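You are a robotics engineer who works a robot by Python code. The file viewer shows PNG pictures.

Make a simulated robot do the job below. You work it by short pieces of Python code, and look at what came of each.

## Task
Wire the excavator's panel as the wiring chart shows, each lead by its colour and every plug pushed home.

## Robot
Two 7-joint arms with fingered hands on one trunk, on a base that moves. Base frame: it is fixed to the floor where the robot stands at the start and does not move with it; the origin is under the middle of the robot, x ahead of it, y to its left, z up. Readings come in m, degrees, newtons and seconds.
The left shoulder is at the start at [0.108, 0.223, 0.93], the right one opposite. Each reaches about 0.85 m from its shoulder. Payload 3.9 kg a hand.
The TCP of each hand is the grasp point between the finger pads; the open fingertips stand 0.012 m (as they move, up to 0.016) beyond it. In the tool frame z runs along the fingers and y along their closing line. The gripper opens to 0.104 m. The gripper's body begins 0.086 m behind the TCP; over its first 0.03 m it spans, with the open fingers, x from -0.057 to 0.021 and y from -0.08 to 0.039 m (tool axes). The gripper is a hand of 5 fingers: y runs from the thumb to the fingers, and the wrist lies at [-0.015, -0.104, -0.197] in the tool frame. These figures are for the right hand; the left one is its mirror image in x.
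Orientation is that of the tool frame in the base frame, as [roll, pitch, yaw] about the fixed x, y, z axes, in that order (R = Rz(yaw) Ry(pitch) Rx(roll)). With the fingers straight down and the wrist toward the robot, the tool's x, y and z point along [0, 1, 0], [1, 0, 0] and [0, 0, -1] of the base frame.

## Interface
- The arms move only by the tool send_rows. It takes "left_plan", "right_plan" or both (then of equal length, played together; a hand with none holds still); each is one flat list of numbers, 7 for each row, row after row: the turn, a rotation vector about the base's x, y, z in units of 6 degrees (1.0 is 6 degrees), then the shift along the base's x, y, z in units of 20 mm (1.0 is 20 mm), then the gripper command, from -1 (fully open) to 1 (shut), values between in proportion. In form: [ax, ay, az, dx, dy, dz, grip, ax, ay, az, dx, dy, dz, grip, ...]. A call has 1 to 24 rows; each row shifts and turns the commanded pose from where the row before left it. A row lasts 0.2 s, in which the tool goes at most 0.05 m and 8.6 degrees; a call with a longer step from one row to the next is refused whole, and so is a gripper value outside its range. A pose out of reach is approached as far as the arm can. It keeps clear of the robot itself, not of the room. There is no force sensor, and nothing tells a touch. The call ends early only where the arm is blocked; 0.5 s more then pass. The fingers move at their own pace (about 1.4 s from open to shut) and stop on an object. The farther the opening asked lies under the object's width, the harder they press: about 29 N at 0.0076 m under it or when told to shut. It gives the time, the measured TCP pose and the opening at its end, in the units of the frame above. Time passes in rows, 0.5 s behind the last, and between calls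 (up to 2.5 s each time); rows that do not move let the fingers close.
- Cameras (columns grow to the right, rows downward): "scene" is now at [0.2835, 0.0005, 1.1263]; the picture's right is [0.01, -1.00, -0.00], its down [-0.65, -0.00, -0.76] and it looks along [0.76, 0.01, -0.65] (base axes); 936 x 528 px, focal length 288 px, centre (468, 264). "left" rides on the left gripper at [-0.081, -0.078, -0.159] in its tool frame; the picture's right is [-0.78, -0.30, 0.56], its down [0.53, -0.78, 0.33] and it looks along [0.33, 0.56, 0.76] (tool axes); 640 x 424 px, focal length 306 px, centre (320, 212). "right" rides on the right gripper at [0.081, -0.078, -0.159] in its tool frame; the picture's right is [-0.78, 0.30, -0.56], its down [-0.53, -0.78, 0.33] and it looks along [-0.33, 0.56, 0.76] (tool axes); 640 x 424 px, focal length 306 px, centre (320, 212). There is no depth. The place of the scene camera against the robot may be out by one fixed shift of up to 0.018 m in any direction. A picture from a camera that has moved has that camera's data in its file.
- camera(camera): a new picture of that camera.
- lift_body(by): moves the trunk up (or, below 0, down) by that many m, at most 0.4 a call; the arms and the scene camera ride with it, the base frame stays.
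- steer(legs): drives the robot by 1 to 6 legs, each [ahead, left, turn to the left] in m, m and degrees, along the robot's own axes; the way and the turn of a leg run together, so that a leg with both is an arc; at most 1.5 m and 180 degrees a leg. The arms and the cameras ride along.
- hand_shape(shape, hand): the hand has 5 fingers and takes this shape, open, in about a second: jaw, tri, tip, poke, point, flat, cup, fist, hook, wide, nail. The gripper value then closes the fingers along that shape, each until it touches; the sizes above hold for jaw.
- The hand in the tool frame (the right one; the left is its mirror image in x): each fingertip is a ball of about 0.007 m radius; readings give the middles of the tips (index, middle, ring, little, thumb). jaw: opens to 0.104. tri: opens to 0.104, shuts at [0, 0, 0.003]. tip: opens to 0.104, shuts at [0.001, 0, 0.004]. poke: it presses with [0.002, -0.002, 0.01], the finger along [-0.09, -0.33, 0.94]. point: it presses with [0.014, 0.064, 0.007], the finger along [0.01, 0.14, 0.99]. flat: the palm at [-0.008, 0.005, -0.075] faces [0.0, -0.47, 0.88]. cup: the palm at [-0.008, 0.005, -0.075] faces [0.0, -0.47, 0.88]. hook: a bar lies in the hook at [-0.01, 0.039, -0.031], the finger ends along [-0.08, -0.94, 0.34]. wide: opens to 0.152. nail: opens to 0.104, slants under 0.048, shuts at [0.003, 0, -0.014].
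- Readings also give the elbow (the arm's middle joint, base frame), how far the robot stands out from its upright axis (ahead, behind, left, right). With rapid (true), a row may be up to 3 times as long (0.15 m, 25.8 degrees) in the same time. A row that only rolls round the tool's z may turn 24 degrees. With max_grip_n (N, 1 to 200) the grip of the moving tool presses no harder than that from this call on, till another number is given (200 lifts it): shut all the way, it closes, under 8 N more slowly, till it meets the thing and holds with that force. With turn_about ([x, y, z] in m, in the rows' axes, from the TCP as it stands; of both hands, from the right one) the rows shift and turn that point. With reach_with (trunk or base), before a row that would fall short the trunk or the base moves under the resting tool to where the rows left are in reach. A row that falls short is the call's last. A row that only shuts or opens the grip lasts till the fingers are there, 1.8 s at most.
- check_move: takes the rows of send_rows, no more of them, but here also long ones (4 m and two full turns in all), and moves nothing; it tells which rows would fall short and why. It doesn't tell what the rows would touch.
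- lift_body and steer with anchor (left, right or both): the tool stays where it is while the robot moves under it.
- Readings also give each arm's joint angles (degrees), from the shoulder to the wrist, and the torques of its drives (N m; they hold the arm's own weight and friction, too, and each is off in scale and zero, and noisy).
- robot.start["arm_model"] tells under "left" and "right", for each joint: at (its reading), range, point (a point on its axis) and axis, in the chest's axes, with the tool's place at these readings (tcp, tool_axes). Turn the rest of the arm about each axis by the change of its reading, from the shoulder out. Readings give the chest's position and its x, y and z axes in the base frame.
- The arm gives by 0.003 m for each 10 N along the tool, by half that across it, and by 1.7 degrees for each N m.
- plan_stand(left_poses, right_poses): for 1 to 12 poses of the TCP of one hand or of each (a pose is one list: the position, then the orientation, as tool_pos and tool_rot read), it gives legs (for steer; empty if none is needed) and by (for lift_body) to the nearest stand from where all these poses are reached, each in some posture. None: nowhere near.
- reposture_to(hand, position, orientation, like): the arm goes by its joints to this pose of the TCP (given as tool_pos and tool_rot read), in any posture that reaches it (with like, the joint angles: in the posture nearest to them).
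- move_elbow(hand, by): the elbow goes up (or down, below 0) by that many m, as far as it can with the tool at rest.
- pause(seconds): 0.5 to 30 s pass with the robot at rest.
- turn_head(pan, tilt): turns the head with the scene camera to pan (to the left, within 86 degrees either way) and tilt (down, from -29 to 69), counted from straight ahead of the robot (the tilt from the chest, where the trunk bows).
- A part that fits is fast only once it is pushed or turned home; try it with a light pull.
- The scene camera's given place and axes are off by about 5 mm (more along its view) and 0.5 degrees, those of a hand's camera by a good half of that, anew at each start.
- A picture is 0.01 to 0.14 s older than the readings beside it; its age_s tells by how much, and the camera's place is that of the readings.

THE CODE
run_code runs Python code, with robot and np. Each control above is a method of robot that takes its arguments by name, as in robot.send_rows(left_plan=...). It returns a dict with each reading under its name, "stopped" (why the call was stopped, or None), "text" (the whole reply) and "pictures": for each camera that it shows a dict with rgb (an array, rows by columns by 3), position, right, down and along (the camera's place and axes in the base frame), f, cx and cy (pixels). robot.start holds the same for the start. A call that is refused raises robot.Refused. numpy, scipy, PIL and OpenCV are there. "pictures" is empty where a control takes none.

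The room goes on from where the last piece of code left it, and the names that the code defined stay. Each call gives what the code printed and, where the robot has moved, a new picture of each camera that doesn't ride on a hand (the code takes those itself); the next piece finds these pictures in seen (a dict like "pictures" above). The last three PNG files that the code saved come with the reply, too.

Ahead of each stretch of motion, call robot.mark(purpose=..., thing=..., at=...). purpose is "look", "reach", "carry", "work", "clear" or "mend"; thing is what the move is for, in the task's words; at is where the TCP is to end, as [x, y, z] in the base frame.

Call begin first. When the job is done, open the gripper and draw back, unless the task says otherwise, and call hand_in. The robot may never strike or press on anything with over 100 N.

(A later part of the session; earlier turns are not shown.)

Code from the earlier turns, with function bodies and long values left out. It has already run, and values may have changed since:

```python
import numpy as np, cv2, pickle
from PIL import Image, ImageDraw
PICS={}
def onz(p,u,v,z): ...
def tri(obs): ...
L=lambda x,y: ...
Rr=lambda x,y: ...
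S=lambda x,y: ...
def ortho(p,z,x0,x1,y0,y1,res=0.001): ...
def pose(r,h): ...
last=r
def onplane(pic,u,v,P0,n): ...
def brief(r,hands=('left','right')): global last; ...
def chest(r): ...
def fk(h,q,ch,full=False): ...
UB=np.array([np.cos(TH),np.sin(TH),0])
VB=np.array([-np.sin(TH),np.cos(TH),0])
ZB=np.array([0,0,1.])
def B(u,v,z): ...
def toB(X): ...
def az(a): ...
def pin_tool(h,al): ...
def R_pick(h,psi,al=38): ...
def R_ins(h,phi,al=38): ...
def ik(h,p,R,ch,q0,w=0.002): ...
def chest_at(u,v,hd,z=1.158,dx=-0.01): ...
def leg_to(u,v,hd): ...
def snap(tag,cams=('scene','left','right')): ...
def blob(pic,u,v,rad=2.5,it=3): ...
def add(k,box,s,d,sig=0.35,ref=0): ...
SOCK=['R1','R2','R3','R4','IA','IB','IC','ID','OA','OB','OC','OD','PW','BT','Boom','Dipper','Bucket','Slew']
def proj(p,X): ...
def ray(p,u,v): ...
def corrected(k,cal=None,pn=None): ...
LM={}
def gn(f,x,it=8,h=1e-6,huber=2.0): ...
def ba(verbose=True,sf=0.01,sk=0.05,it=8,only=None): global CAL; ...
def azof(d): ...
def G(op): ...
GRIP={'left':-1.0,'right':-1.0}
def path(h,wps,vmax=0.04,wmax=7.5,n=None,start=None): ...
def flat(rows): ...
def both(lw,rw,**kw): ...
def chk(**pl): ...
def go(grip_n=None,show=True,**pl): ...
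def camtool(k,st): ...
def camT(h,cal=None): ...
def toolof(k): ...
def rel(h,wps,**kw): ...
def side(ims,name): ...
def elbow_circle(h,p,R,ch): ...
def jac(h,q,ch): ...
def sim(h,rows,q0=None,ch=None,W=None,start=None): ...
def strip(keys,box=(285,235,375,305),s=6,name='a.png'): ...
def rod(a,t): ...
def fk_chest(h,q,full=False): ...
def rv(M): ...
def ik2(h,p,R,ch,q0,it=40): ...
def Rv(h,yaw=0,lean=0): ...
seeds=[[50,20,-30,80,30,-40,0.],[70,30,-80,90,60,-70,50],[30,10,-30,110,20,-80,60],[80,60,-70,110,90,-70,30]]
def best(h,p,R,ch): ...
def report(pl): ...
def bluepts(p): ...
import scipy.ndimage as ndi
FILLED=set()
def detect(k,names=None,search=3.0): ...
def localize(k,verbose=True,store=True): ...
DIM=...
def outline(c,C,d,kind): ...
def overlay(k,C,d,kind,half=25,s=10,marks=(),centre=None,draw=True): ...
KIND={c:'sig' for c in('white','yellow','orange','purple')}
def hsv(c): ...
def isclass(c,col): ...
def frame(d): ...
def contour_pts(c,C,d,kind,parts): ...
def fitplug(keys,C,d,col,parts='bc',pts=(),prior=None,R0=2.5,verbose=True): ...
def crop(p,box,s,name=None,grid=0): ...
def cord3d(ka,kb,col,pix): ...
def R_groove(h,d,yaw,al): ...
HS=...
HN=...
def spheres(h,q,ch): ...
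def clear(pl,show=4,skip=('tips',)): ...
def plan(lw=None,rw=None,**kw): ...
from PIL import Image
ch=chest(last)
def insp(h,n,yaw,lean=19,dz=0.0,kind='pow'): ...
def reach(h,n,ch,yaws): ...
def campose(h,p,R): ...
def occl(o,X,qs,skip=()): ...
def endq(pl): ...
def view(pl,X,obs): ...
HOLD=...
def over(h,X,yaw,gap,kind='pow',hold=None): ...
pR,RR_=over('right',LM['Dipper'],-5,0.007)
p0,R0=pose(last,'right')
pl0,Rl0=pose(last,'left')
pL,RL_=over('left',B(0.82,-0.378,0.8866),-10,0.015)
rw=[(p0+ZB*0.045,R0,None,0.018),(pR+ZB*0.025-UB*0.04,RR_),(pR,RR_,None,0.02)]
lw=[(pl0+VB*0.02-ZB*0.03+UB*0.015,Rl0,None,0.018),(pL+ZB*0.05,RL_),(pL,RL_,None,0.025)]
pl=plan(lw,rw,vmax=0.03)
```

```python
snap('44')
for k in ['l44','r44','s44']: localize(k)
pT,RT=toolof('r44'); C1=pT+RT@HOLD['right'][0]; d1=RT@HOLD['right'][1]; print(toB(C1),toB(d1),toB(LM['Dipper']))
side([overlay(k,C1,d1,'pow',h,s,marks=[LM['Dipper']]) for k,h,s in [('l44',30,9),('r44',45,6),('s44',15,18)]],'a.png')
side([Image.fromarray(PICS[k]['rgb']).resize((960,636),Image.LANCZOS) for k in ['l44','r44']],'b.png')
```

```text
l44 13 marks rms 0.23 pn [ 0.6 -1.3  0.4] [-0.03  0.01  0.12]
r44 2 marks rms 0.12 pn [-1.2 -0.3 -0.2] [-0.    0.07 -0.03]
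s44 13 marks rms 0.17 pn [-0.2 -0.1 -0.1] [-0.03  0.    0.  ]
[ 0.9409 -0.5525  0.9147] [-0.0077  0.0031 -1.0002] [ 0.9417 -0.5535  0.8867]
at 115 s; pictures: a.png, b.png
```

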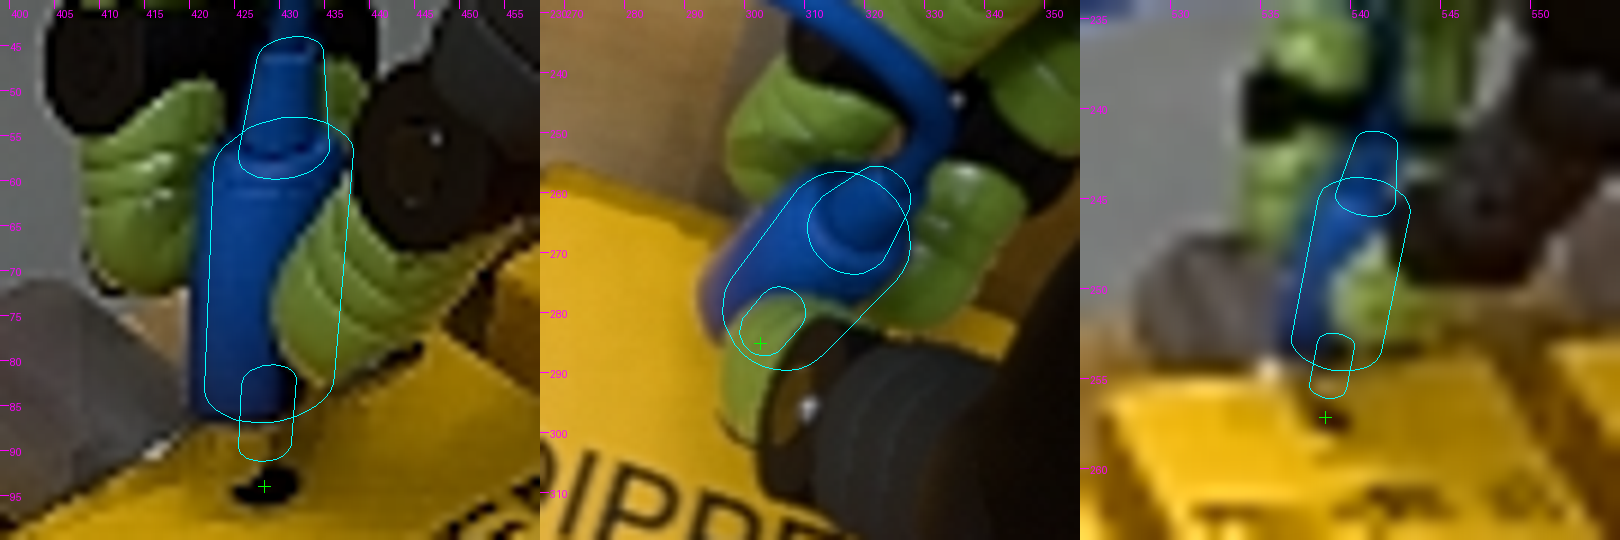

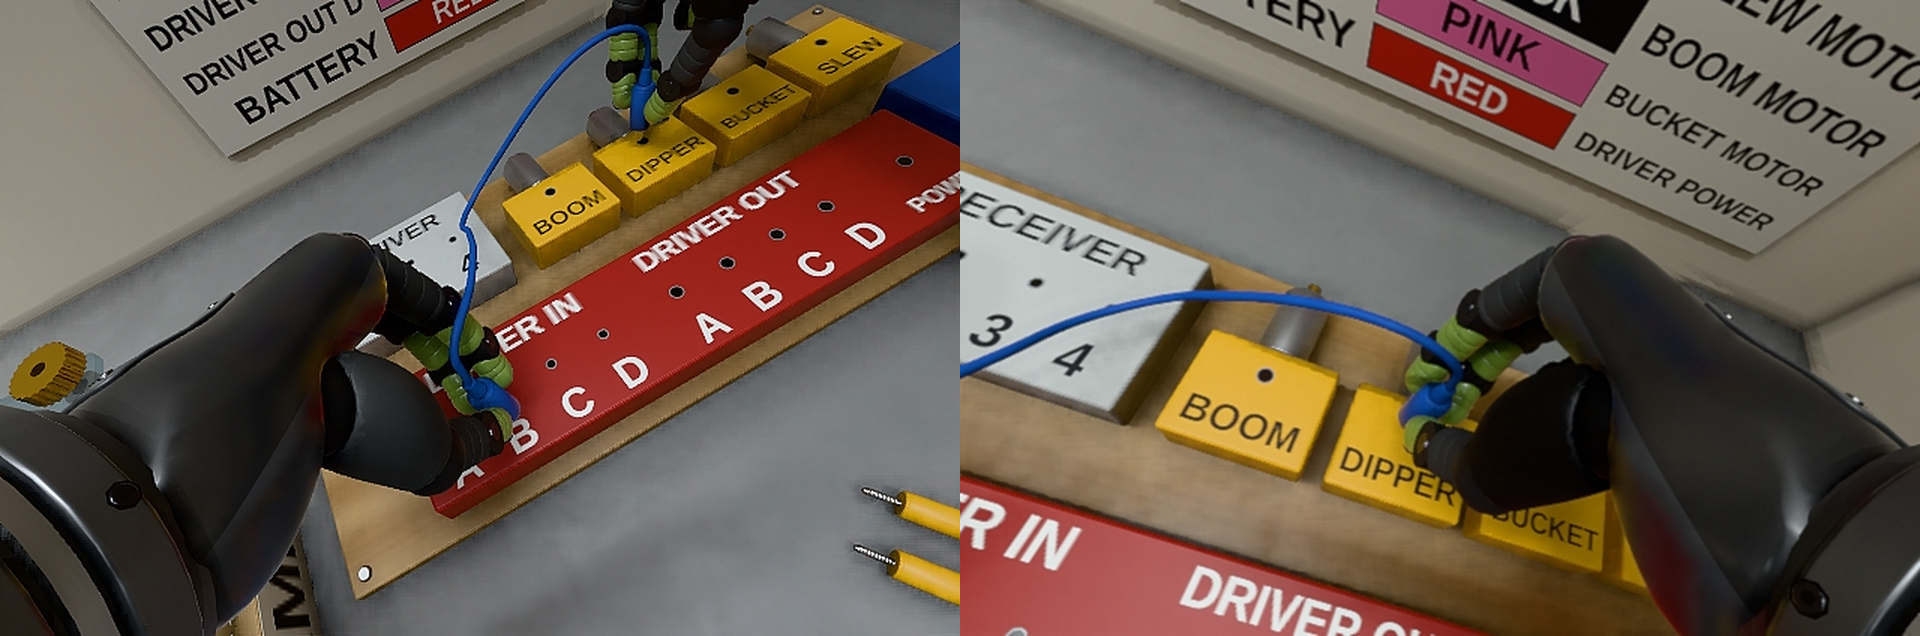

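```python
def caps(h,k):
    """finger capsules (a,b,r) of hand h in picture set k (tag)"""
    st=PICS[h[0]+k]['state']; p,R=toolof(h[0]+k); T=np.array(st[h+'_fingertips']); out=[]
    for i,dv in ((0,(0,0.62,-0.78)),(1,(0,0.62,-0.78)),(4,(0,-0.68,-0.73))):
        out.append((p+R@T[i],p+R@(T[i]+0.022*np.array(dv)),0.0074))
    return out
def hidden(o,X,cp,grow=0.0008):
    hid=np.zeros(len(X),bool); v=X-o; L=np.linalg.norm(v,axis=1); v=v/L[:,None]
    for a,b,r in cp:
        for f in np.linspace(0,1,8):
            S=a+f*(b-a); t=v@(S-o); D=np.linalg.norm(S-o-t[:,None]*v,axis=1); rr=r+grow+0.002*f
            hid|=(D<rr)&(t-np.sqrt(np.clip(rr*rr-D*D,0,None))*0.3<L)
    return hid
def fit2(keys,C,d,col,cp=(),parts='bc',pts=(),prior=None,Rs_=(3.5,2.5,1.6,1.2,1.0,1.0),verbose=True):
    global FITOB
    kind=KIND[col]; d=d/np.linalg.norm(d); C=np.array(C,float); cams={k:corrected(k) for k in keys}; ims={k:ndi.gaussian_filter(PICS[k]['rgb'].astype(np.float32),(0.5,0.5,0)) for k in keys}
    def samp(k,uv): return np.stack([ndi.map_coordinates(ims[k][...,j],[uv[...,1]-.5,uv[...,0]-.5],order=1,mode='nearest') for j in range(3)],-1)
    C00,d00=C,d
    for Rs0 in Rs_:
        ob=[]
        for k,c in cams.items():
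            Rs=max(1.0,Rs0*min(1.3,0.3/np.linalg.norm(C-c['position'])))
            cq=contour_pts(c,C,d,kind,parts); s=np.array([x[0] for x in cq]); off=np.array([x[1] for x in cq]); X=C+np.outer(s,d)+off; uv=proj(c,X); tag=np.array([x[4] for x in cq])
            tg=proj(c,X+1e-4*np.array([x[2] for x in cq]))-uv; nn=np.stack([-tg[:,1],tg[:,0]],1); nn/=np.linalg.norm(nn,axis=1)[:,None]+1e-12
            nn*=np.sign(np.sum(nn*(proj(c,X+1e-4*np.array([x[3] for x in cq]))-uv),1))[:,None]
            ts=np.arange(-Rs-0.5,Rs+0.51,0.125); prof=samp(k,uv[:,None]+ts[None,:,None]*nn[:,None]); g=np.linalg.norm(prof[:,8:]-prof[:,:-8],axis=2); tm=ts[4:-4]
            i=np.argmax(g*np.exp(-tm**2/(2*(1.3*Rs)**2)),1); gi=g[np.arange(len(g)),i]
            w=np.clip(g-0.7*gi[:,None],0,None)*(np.abs(tm[None]-tm[i][:,None])<0.8); t=(w*tm).sum(1)/(w.sum(1)+1e-9); e=uv+t[:,None]*nn
            ins,outs=samp(k,e-1.3*nn),samp(k,e+1.5*nn)
            ok=(gi>14)&(i>0)&(i<len(tm)-1)&(isclass(ins,col)|(tag=='p'))&~isclass(ins,'finger' if col!='green' else 'red')
            if col!='black': ok&=~(isclass(outs,col)&(outs.max(1)>0.6*ins.max(1)))|(tag=='p')
            if len(cp): ok&=~hidden(c['position'],X,cp)
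            ob.append((c,s[ok],off[ok],e[ok],nn[ok],np.where(tag[ok]=='b',0.35,0.5)*np.where(outs[ok].max(1)<38,1.8,1)))
        a,b=frame(d); C0,d0=C,d
        def un(x): dd=d0+a*x[3]+b*x[4]; return C0+x[:3],dd/np.linalg.norm(dd)
        def f(x):
            Cc,dd=un(x); r=[np.sum((proj(c,Cc+np.outer(s,dd)+off)-e)*nn,1)/sg for c,s,off,e,nn,sg in ob]
            for k,s,u,v in pts: r.append((proj(cams[k],Cc+dd*s)-[u,v])/0.25)
            if prior: r.append(np.atleast_1d(prior(Cc,dd)))
            return np.concatenate(r+[(Cc-C00)/0.003,(dd-d00)/0.12])
        x,res,J=gn(f,np.zeros(5),4,huber=1.0); C,d=un(x)
    cov=np.linalg.inv(J.T@J); FITOB={k:o[3] for k,o in zip(keys,ob)}
    if verbose: print('fit n',[len(o[1]) for o in ob],'rms',np.sqrt((res**2).mean()).round(2),'C',toB(C),'d',toB(d).round(3),'sd mm',(np.sqrt(np.diag(cov)[:3])*1000).round(2),'deg',np.degrees(np.sqrt(np.diag(cov)[3:])).round(1))
    return C,d
def ov2(k,C,d,kind,mm=28,px=520,marks=(),draw=True):
    c=corrected(k); u,v=proj(c,C+d*0.004); half=max(10,int(mm*1e-3*c['f']/((C-c['position'])@c['along']))); s=px/(2*half); box=(int(u)-half,int(v)-half,int(u)+half,int(v)+half)
    im=crop(PICS[k],box,s,'/tmp/x.png',5 if half<35 else 10); dr=ImageDraw.Draw(im)
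    if draw:
        for o in outline(c,C,d,kind):
            q=[tuple((p-box[:2])*s) for p in o]; dr.line(q+q[:1],fill=(0,255,255),width=1)
        for e in FITOB.get(k,[]):
            x,y=(e-box[:2])*s; dr.ellipse([x-1.5,y-1.5,x+1.5,y+1.5],fill=(255,0,0))
        for m in marks:
            x,y=(proj(c,m)-box[:2])*s; dr.line([(x-6,y),(x+6,y)],fill=(0,255,0)); dr.line([(x,y-6),(x,y+6)],fill=(0,255,0))
    return im
K=['l44','r44','s44']
C2,d2=fit2(K,C1+VB*0.0015,d1,'blue',caps('right','44'))
print('in tool',(RT.T@(C2-pT)).round(4),(RT.T@d2).round(3),'tip-socket mm',(toB(C2+d2*0.02225)-toB(LM['Dipper']))*1000,PICS['r44']['state']['right_fingertips'])
side([ov2(k,C2,d2,'pow',marks=[LM['Dipper']]) for k in K],'a.png')
side([ov2(k,C2,d2,'pow',draw=False) for k in K],'b.png')
```

```text
Traceback (most recent call last):
  File "code73", line 57, in <module>
    C2,d2=fit2(K,C1+VB*0.0015,d1,'blue',caps('right','44'))
                                        ~~~~^^^^^^^^^^^^^^
  File "code73", line 3, in caps
    st=PICS[h[0]+k]['state']; p,R=toolof(h[0]+k); T=np.array(st[h+'_fingertips']); out=[]
                                                             ~~^^^^^^^^^^^^^^^^^
KeyError: 'right_fingertips'
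at 115 s; pictures: none, as the robot has not moved
```

```python
print(list(PICS['r44']['state'].keys())); print(last['right_fingertips'],last['left_fingertips'])
def caps(h,k):
    p,R=toolof(h[0]+k); T=np.array(last[h+'_fingertips']); out=[]
    for i,dv in ((0,(0,0.62,-0.78)),(1,(0,0.62,-0.78)),(4,(0,-0.68,-0.73))):
        out.append((p+R@T[i],p+R@(T[i]+0.022*np.array(dv)),0.0074))
    return out
C2,d2=fit2(K,C1+VB*0.0015,d1,'blue',caps('right','44'))
print('in tool',(RT.T@(C2-pT)).round(4),(RT.T@d2).round(3),'tip-socket mm',(toB(C2+d2*0.02225)-toB(LM['Dipper']))*1000)
side([ov2(k,C2,d2,'pow',marks=[LM['Dipper']]) for k in K],'a.png')
side([ov2(k,C2,d2,'pow',draw=False) for k in K],'b.png')
```

```text
['stopped', 'taken']
[[0.0081, 0.0106, 0.0037], [-0.0084, 0.0052, 0.0029], [-0.0255, -0.0043, -0.0666], [-0.0369, -0.005, -0.0713], [-0.0007, -0.0116, 0.0035]] [[-0.0093, 0.0098, 0.0041], [0.0083, 0.0067, 0.0041], [0.0254, -0.0043, -0.0657], [0.0373, -0.0059, -0.071], [0.0007, -0.0099, 0.0037]]
fit n [28, 24, 28] rms 0.78 C [ 0.9411 -0.5508  0.915 ] d [-0.11   0.164 -0.98 ] sd mm [0.38 0.11 0.29] deg [1.4 0.3]
in tool [0.0024 0.0001 0.0052] [-0.16  -0.116  0.98 ] tip-socket mm [-2.9879  6.3057  6.4746]
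at 115 s; pictures: a.png, b.png
```

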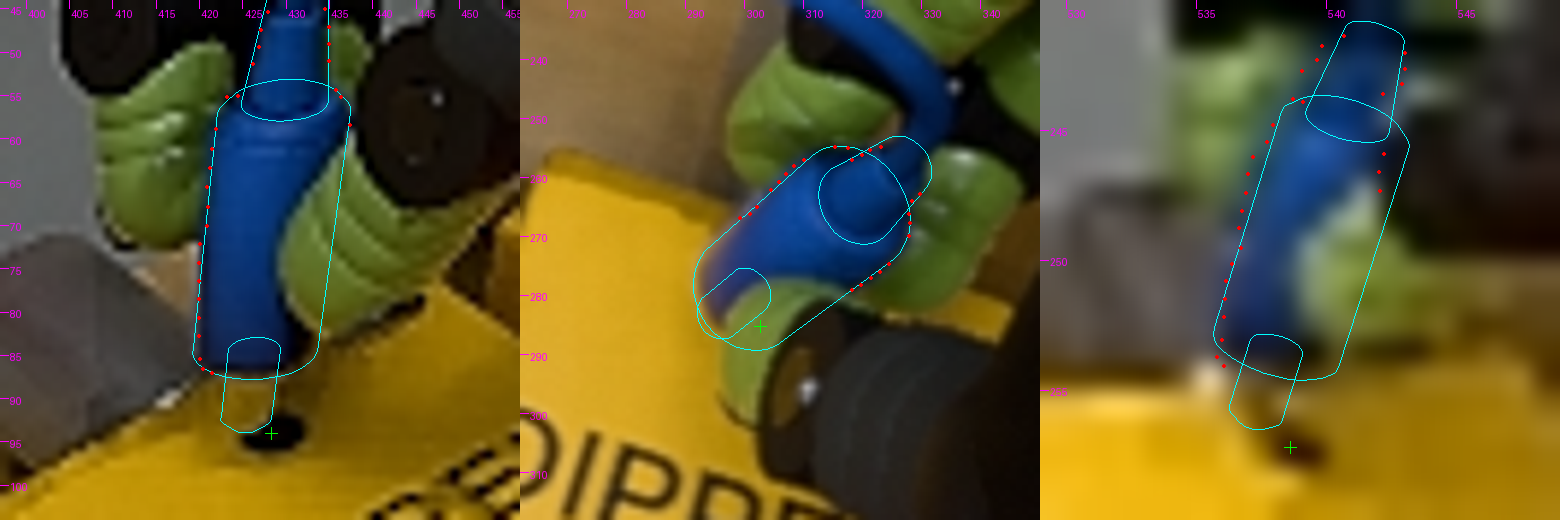

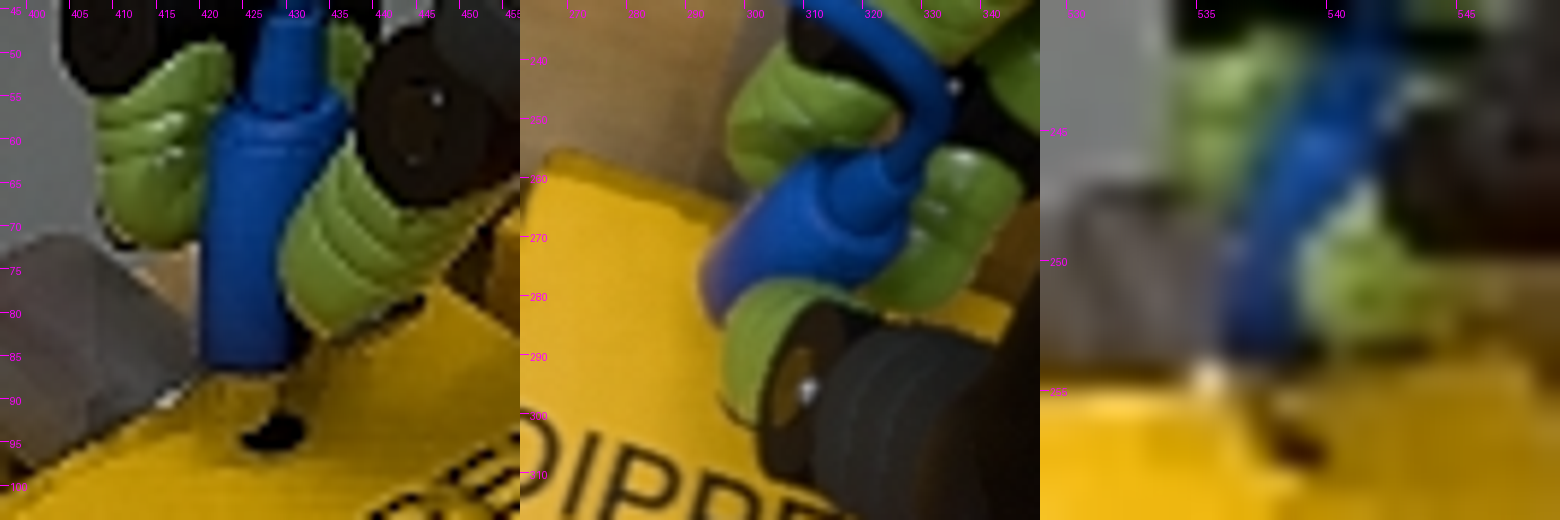

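```python
def align_rows(h,k,C,d,X,gap,kind,n=2,grip=None):
    pT,RT=toolof(h[0]+k); D=DIM[kind]; ax=np.cross(d,-ZB); an=np.arcsin(np.linalg.norm(ax)); Rf=rod(ax/np.linalg.norm(ax),an)
    Cn=X+ZB*(gap+D['lb']/2+D['lp']); pn=Cn+Rf@(pT-C)
    print('turn',np.degrees(an).round(1),'shift mm',((toB(pn)-toB(pT))*1000).round(1))
    return path(h,[(pn,Rf@RT,grip)],vmax=0.01,wmax=5,start=(pT,RT)),pn
rows,pn=align_rows('right','44',C2,d2,LM['Dipper'],0.004,'pow')
HOLD['right']=(RT.T@(C2-pT),RT.T@d2)
report({'right':rows})
r=go(right=rows)
```

```text
turn 11.4 shift mm [ 0.  -1.9 -1.5]
right 4 q [ 66.  31. -45.  63.  50. -59.  21.] elbow end [ 0.52 -0.64  1.04] minV -0.643 minZ 1.04 wrist [ 0.81 -0.59  1.1 ] err 0.0 margin 52.0
t 116.5 stopped None base [0.322, -0.1488, 12.6] chest [0.3109, -0.1511, 1.1588]
  right [1.0651, -0.2503, 0.9184] [173.0, -9.1, 104.1] open 0.0053 q [66.1, 31.4, -45.0, 62.6, 49.4, -59.0, 20.8] elbow [0.685, -0.4581, 1.0392]
at 117 s; pictures: scene
```

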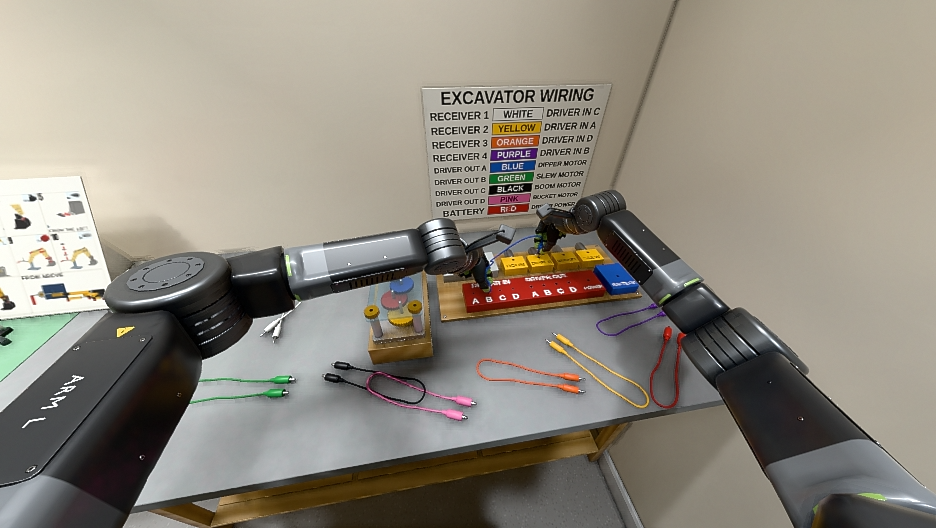

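```python
def meas(tag,h,col,sock,cams='lrs',new=True,hold=None,parts='bc',Rs_=(2.5,1.6,1.2,1.0,1.0),mm=28):
    if new:
        snap(tag)
        for c in 'lrs': localize(c+tag)
    K=[c+tag for c in cams]; kind=KIND[col]; D=DIM[kind]
    pT,RT=toolof(h[0]+tag); Ct,dt=hold or HOLD[h]; C=pT+RT@Ct; d=RT@dt; L=D['lb']/2+D['lp']
    if sock: print('predicted tip-socket mm',((toB(C+d*L)-toB(LM[sock]))*1000).round(1),'d',toB(d).round(3))
    C,d=fit2(K,C,d,col,caps(h,tag),parts=parts,Rs_=Rs_)
    T=np.array(last[h+'_fingertips'])[[0,1,4]]; Ct,dt=RT.T@(C-pT),RT.T@d
    print('in tool',Ct.round(4),dt.round(3),'finger dist',(np.linalg.norm(np.cross(T-Ct,dt),axis=1)*1000).round(1))
    if sock: print('tip-socket mm',((toB(C+d*L)-toB(LM[sock]))*1000).round(1),'centre-socket',((toB(C)-toB(LM[sock]))*1000).round(1))
    mk=[LM[sock]] if sock else []
    a=[ov2(k,C,d,kind,mm=mm,px=480,marks=mk) for k in K]; b=[ov2(k,C,d,kind,mm=mm,px=480,draw=False) for k in K]
    o=Image.new('RGB',(480*len(K),960))
    for i in range(len(K)): o.paste(a[i],(480*i,0)); o.paste(b[i],(480*i,480))
    o.save('a.png'); return C,d,(Ct,dt)
C2,d2,H2=meas('45','right','blue','Dipper'); print(last['right_joint torques'])
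```

```text
l45 13 marks rms 0.17 pn [ 0.8 -1.2  0.4] [-0.03  0.03  0.12]
r45 3 marks rms 0.2 pn [-1.2 -0.5 -0.5] [ 0.01  0.08 -0.08]
s45 13 marks rms 0.16 pn [-0.3 -0.1 -0. ] [-0.04  0.    0.  ]
predicted tip-socket mm [0.4 0.2 4.1] d [ 0.004 -0.001 -1.   ]
fit n [22, 17, 20] rms 0.82 C [ 0.9418 -0.5533  0.9133] d [ 0.005  0.036 -0.999] sd mm [0.95 0.36 0.45] deg [4.5 1. ]
in tool [ 0.0025 -0.0001  0.0051] [-0.123 -0.118  0.985] finger dist [10.6 12.2 13.2]
tip-socket mm [0.2 1.  4.3] centre-socket [ 0.1  0.2 26.5]
[18.02, 2.12, 5.46, 3.76, -0.11, 0.77, -0.06]
at 117 s; pictures: a.png
```

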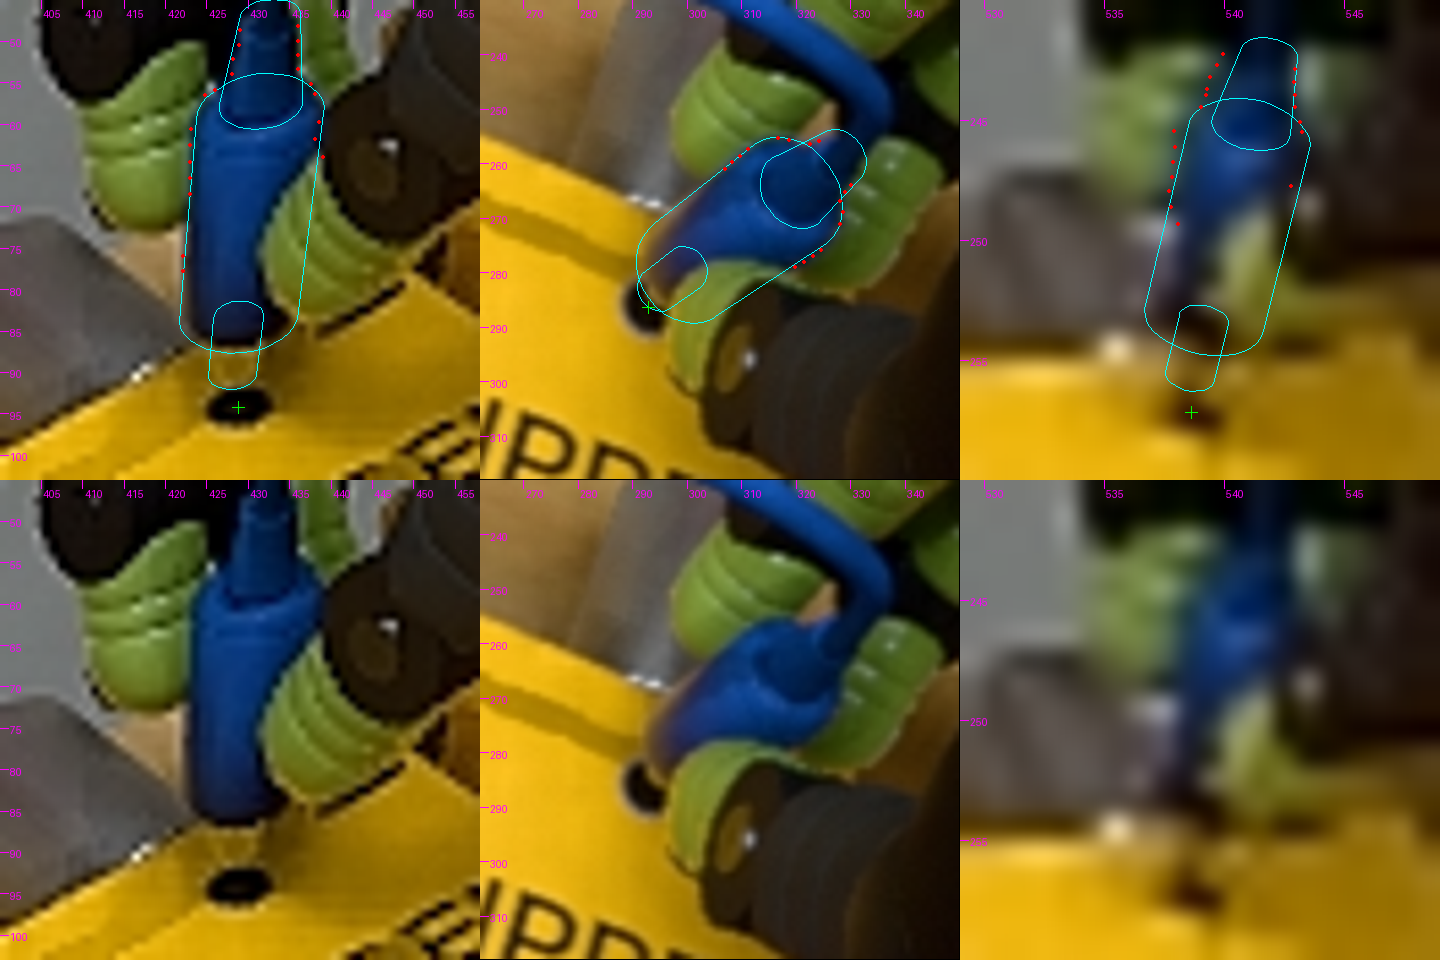

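```python
def force(h,r,r0):
    J,p,R,P=jac(h,np.array(r[h+'_joint angles']),chest(r)); dt=np.array(r[h+'_joint torques'])-np.array(r0[h+'_joint torques'])
    F=-np.linalg.lstsq(J[:3].T,dt,rcond=None)[0]; return toB(F).round(1),dt.round(2)
def shift(h,dv,n=2,grip=None,grip_n=None):
    rows=np.zeros((n,7)); rows[:,3:6]=np.array(dv)/0.02/n; rows[:,6]=GRIP[h] if grip is None else grip
    r0=last; r=go(grip_n=grip_n,show=False,**{h:rows}); print(' moved mm',((toB(pose(r,h)[0])-toB(pose(r0,h)[0]))*1000).round(1),'asked',(toB(np.array(dv))*1000).round(1),'F',force(h,r,r0),'open',r[h+'_opening'],np.array(r[h+'_fingertips'])[[0,1,4]].tolist()); return r
robot.mark(purpose='work',thing='blue plug into DIPPER MOTOR',at=[float(x) for x in pose(last,'right')[0]-ZB*0.0135])
r45=last
r=shift('right',-ZB*0.008-VB*0.0003,3)
```

```text
t 117.5 stopped None base [0.322, -0.1488, 12.6] chest [0.3102, -0.1524, 1.1583]
 moved mm [ 0.1 -0.3 -5.5] asked [-0.  -0.3 -8. ] F (array([-1.6, -0.1,  4. ]), array([-2.6 , -0.3 , -0.7 , -0.85,  0.01, -0.13, -0.03])) open 0.0053 [[0.0082, 0.0092, 0.0041], [-0.0084, 0.0052, 0.0029], [-0.0011, -0.0126, 0.0027]]
at 118 s; pictures: scene
```

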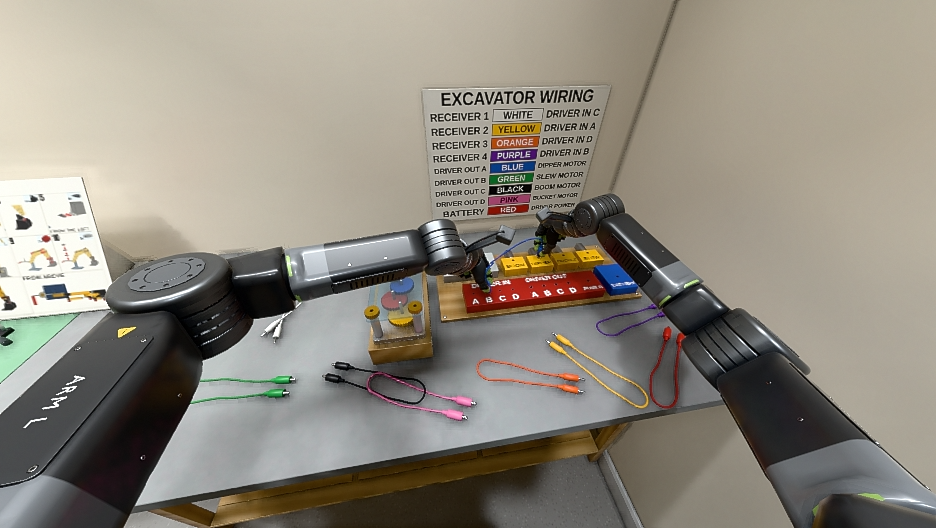

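```python
FILLED.add('Dipper')
C2,d2,H2=meas('46','right','blue','Dipper')
```

```text
l46 12 marks rms 0.13 pn [ 0.7 -1.2  0.4] [-0.03  0.    0.12]
r46 2 marks rms 0.31 pn [-1.4 -0.4 -0.1] [ 0.03  0.07 -0.08]
s46 13 marks rms 0.17 pn [-0.1 -0.1  0. ] [-0.02  0.   -0.01]
predicted tip-socket mm [ 0.  -0.1 -2.2] d [ 0.004 -0.002 -1.   ]
fit n [26, 21, 19] rms 0.91 C [ 0.9404 -0.5535  0.908 ] d [-0.042  0.055 -0.998] sd mm [0.81 0.29 0.45] deg [4.1 0.4]
in tool [ 0.0027 -0.001   0.0039] [-0.106 -0.165  0.981] finger dist [11.4 12.7 12.2]
tip-socket mm [-2.2  1.3 -0.9] centre-socket [-1.2  0.  21.3]
at 118 s; pictures: a.png
```

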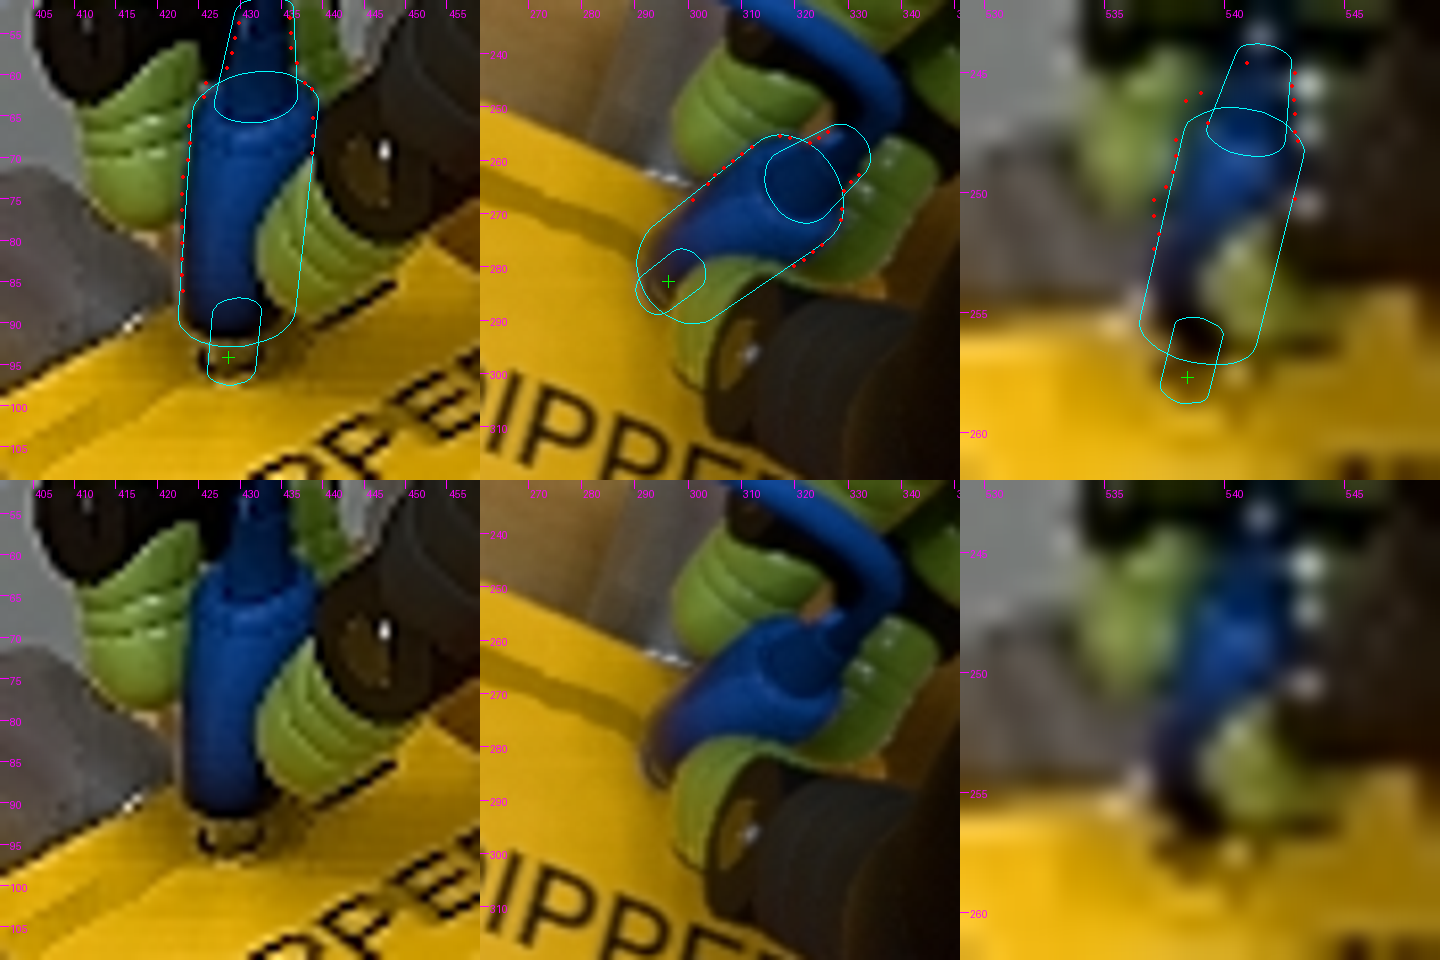

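```python
r=shift('right',-ZB*0.008,3); print(force('right',r,r45))
```

```text
t 118.6 stopped None base [0.322, -0.1488, 12.6] chest [0.3076, -0.1523, 1.1584]
 moved mm [ 0.5  0.7 -3.9] asked [ 0.  0. -8.] F (array([-0.4, -0.2,  5.7]), array([-3.59, -0.31, -2.05, -1.42,  0.  , -0.78, -0.06])) open 0.0054 [[0.0082, 0.0092, 0.0041], [-0.0084, 0.0052, 0.0029], [-0.0011, -0.0126, 0.0027]]
(array([-2. , -0.4,  9.7]), array([-6.19, -0.61, -2.75, -2.27,  0.01, -0.91, -0.09]))
at 119 s; pictures: scene
```

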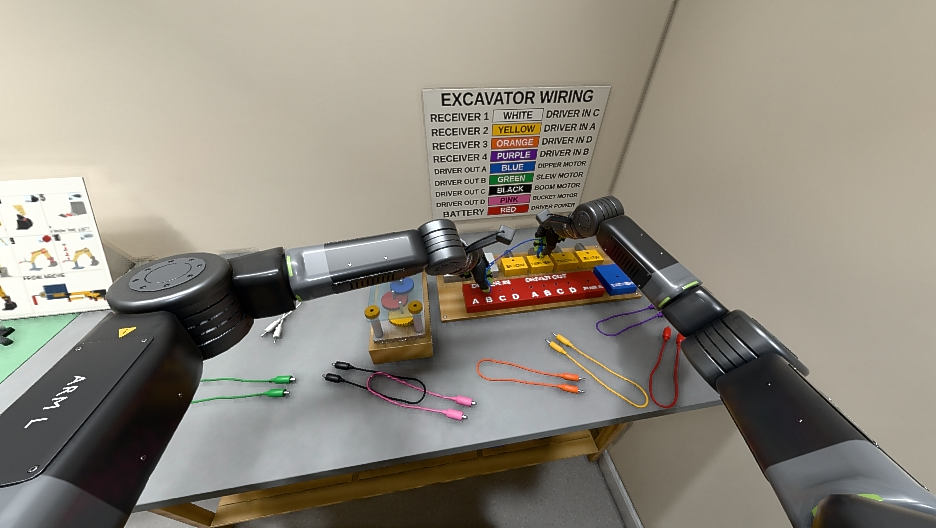

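```python
C2,d2,H2=meas('47','right','blue','Dipper')
```

```text
l47 12 marks rms 0.12 pn [ 0.6 -0.4 -0.9] [0.01 0.07 0.08]
r47 no marks
s47 13 marks rms 0.16 pn [-0.2 -0.1  0. ] [-0.02 -0.01 -0.01]
predicted tip-socket mm [ 2.2 -0.5 -5.4] d [ 0.011  0.001 -1.   ]
fit n [20, 17, 22] rms 1.05 C [ 0.9396 -0.5525  0.9061] d [-0.343  0.229 -0.911] sd mm [0.93 0.31 0.51] deg [5.1 1.6]
in tool [ 0.0041 -0.0037  0.0024] [ 0.059 -0.472  0.88 ] finger dist [12.9 14.7  9.4]
tip-socket mm [-9.7  6.1 -0.9] centre-socket [-2.1  1.  19.4]
at 119 s; pictures: a.png
```

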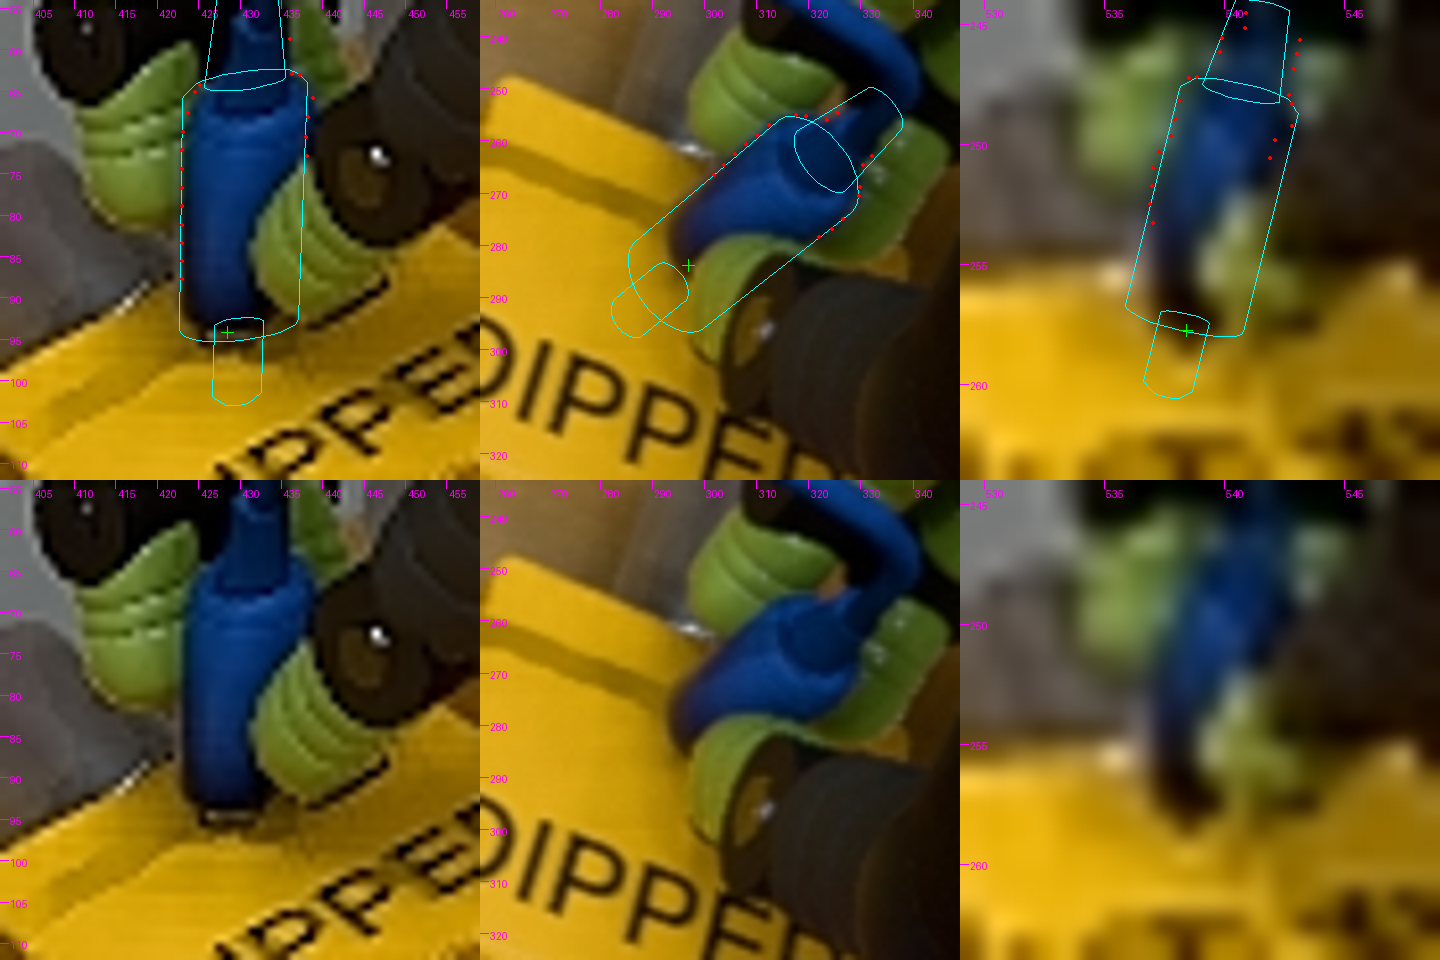

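```python
r=shift('right',-ZB*0.009-UB*0.001,3,grip_n=20); print(force('right',r,r45))
```

```text
t 119.5 stopped None base [0.322, -0.1488, 12.6] chest [0.3079, -0.1522, 1.1582]
 moved mm [ 0.7 -1.4 -5.2] asked [-1. -0. -9.] F (array([ 0.4, -3.2,  4.4]), array([-3.19, -2.29, -1.8 ,  0.03,  0.63, -0.47,  0.09])) open 0.0035 [[0.0069, 0.01, 0.004], [-0.0081, 0.0049, 0.002], [0.0009, -0.0111, 0.0015]]
(array([-1.5, -3.6, 14.1]), array([-9.38, -2.9 , -4.55, -2.24,  0.64, -1.38,  0.  ]))
at 119 s; pictures: scene
```

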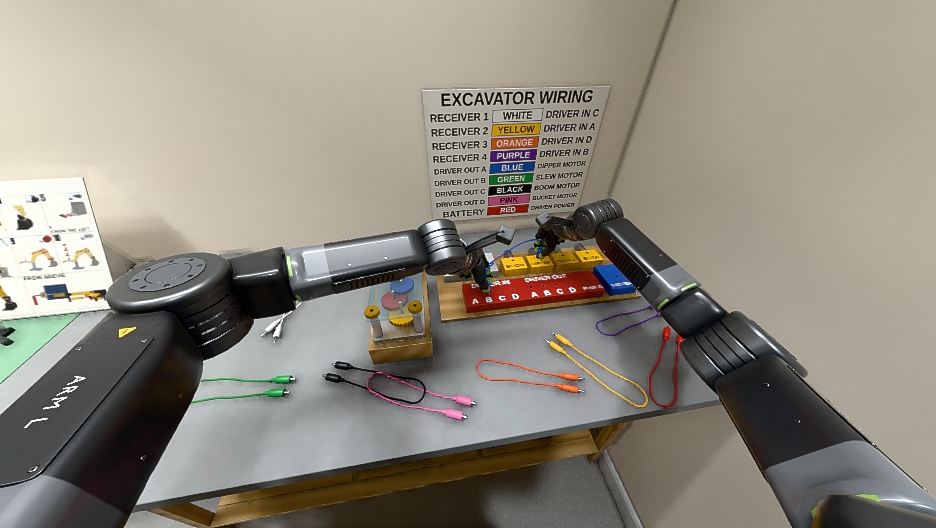

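```python
def seatview(tag,socks,cams='lrs',new=True,mm=26,px=400,name='a.png',depth=0.0):
    global FITOB; FITOB={}
    if new:
        snap(tag)
        for c in 'lrs': localize(c+tag,verbose=False)
    ims=[]
    for n in socks:
        kind='sig' if n[0] in 'RI' else 'pow'; C=LM[n]+ZB*(DIM[kind]['lb']/2+depth)
        for c in cams:
            k=c+tag; u,v=proj(corrected(k),C); H,W=PICS[k]['rgb'].shape[:2]
            if 0<u<W and 0<v<H: ims.append((ov2(k,C,-ZB,kind,mm=mm,px=px,marks=[LM[n]]),ov2(k,C,-ZB,kind,mm=mm,px=px,draw=False)))
    o=Image.new('RGB',(px*len(ims),2*px))
    for i,(a,b) in enumerate(ims): o.paste(a,(px*i,0)); o.paste(b,(px*i,px))
    o.save(name)
seatview('48',['Dipper'],px=480)
```

```text
at 119 s; pictures: a.png
```

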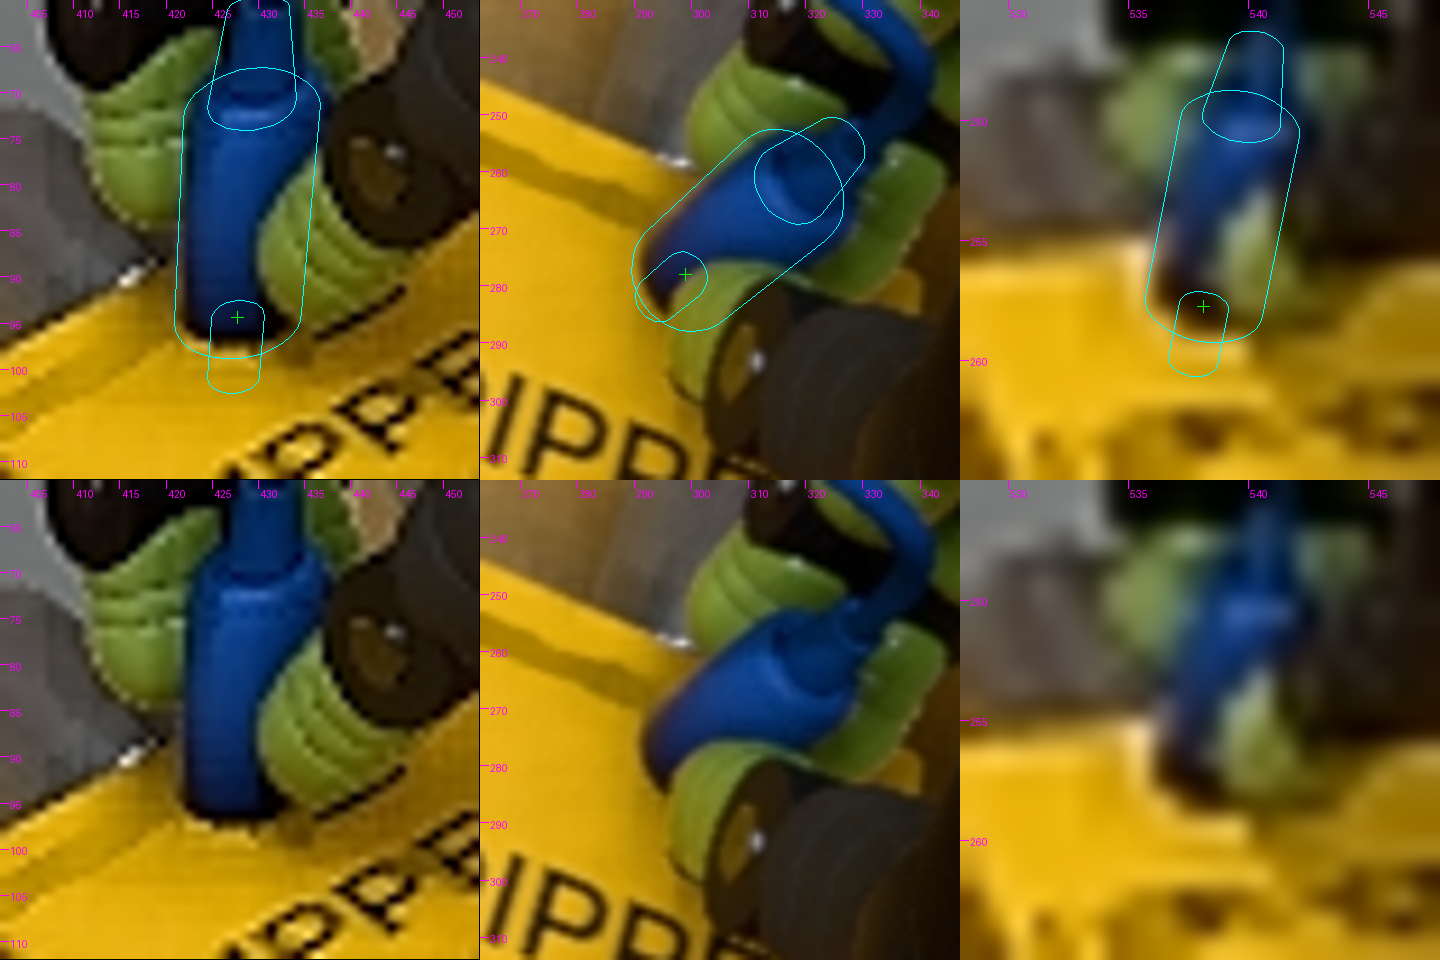

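```python
r=shift('right',-ZB*0.006+VB*0.001-UB*0.0005,2); print(force('right',r,r45))
```

```text
t 120.3 stopped None base [0.3219, -0.1488, 12.6] chest [0.3057, -0.1528, 1.1576]
 moved mm [-4.3  0.4 -6.6] asked [-0.5  1.  -6. ] F (array([-2.6,  1.3,  0.9]), array([-0.18,  0.84,  0.18, -0.18, -0.56,  0.69, -0.04])) open 0.0041 [[0.011, 0.0109, 0.0038], [-0.009, -0.0022, -0.0011], [0.0014, -0.008, 0.0005]]
(array([-4.1, -2.3, 14.9]), array([-9.56, -2.06, -4.37, -2.42,  0.08, -0.69, -0.04]))
at 120 s; pictures: scene
```

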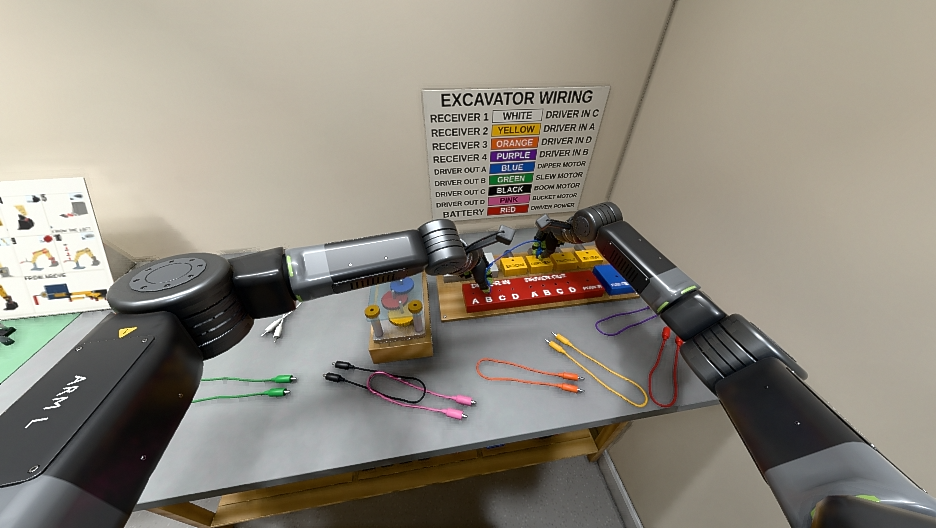

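```python
seatview('49',['Dipper'],px=480)
```

```text
at 120 s; pictures: a.png
```

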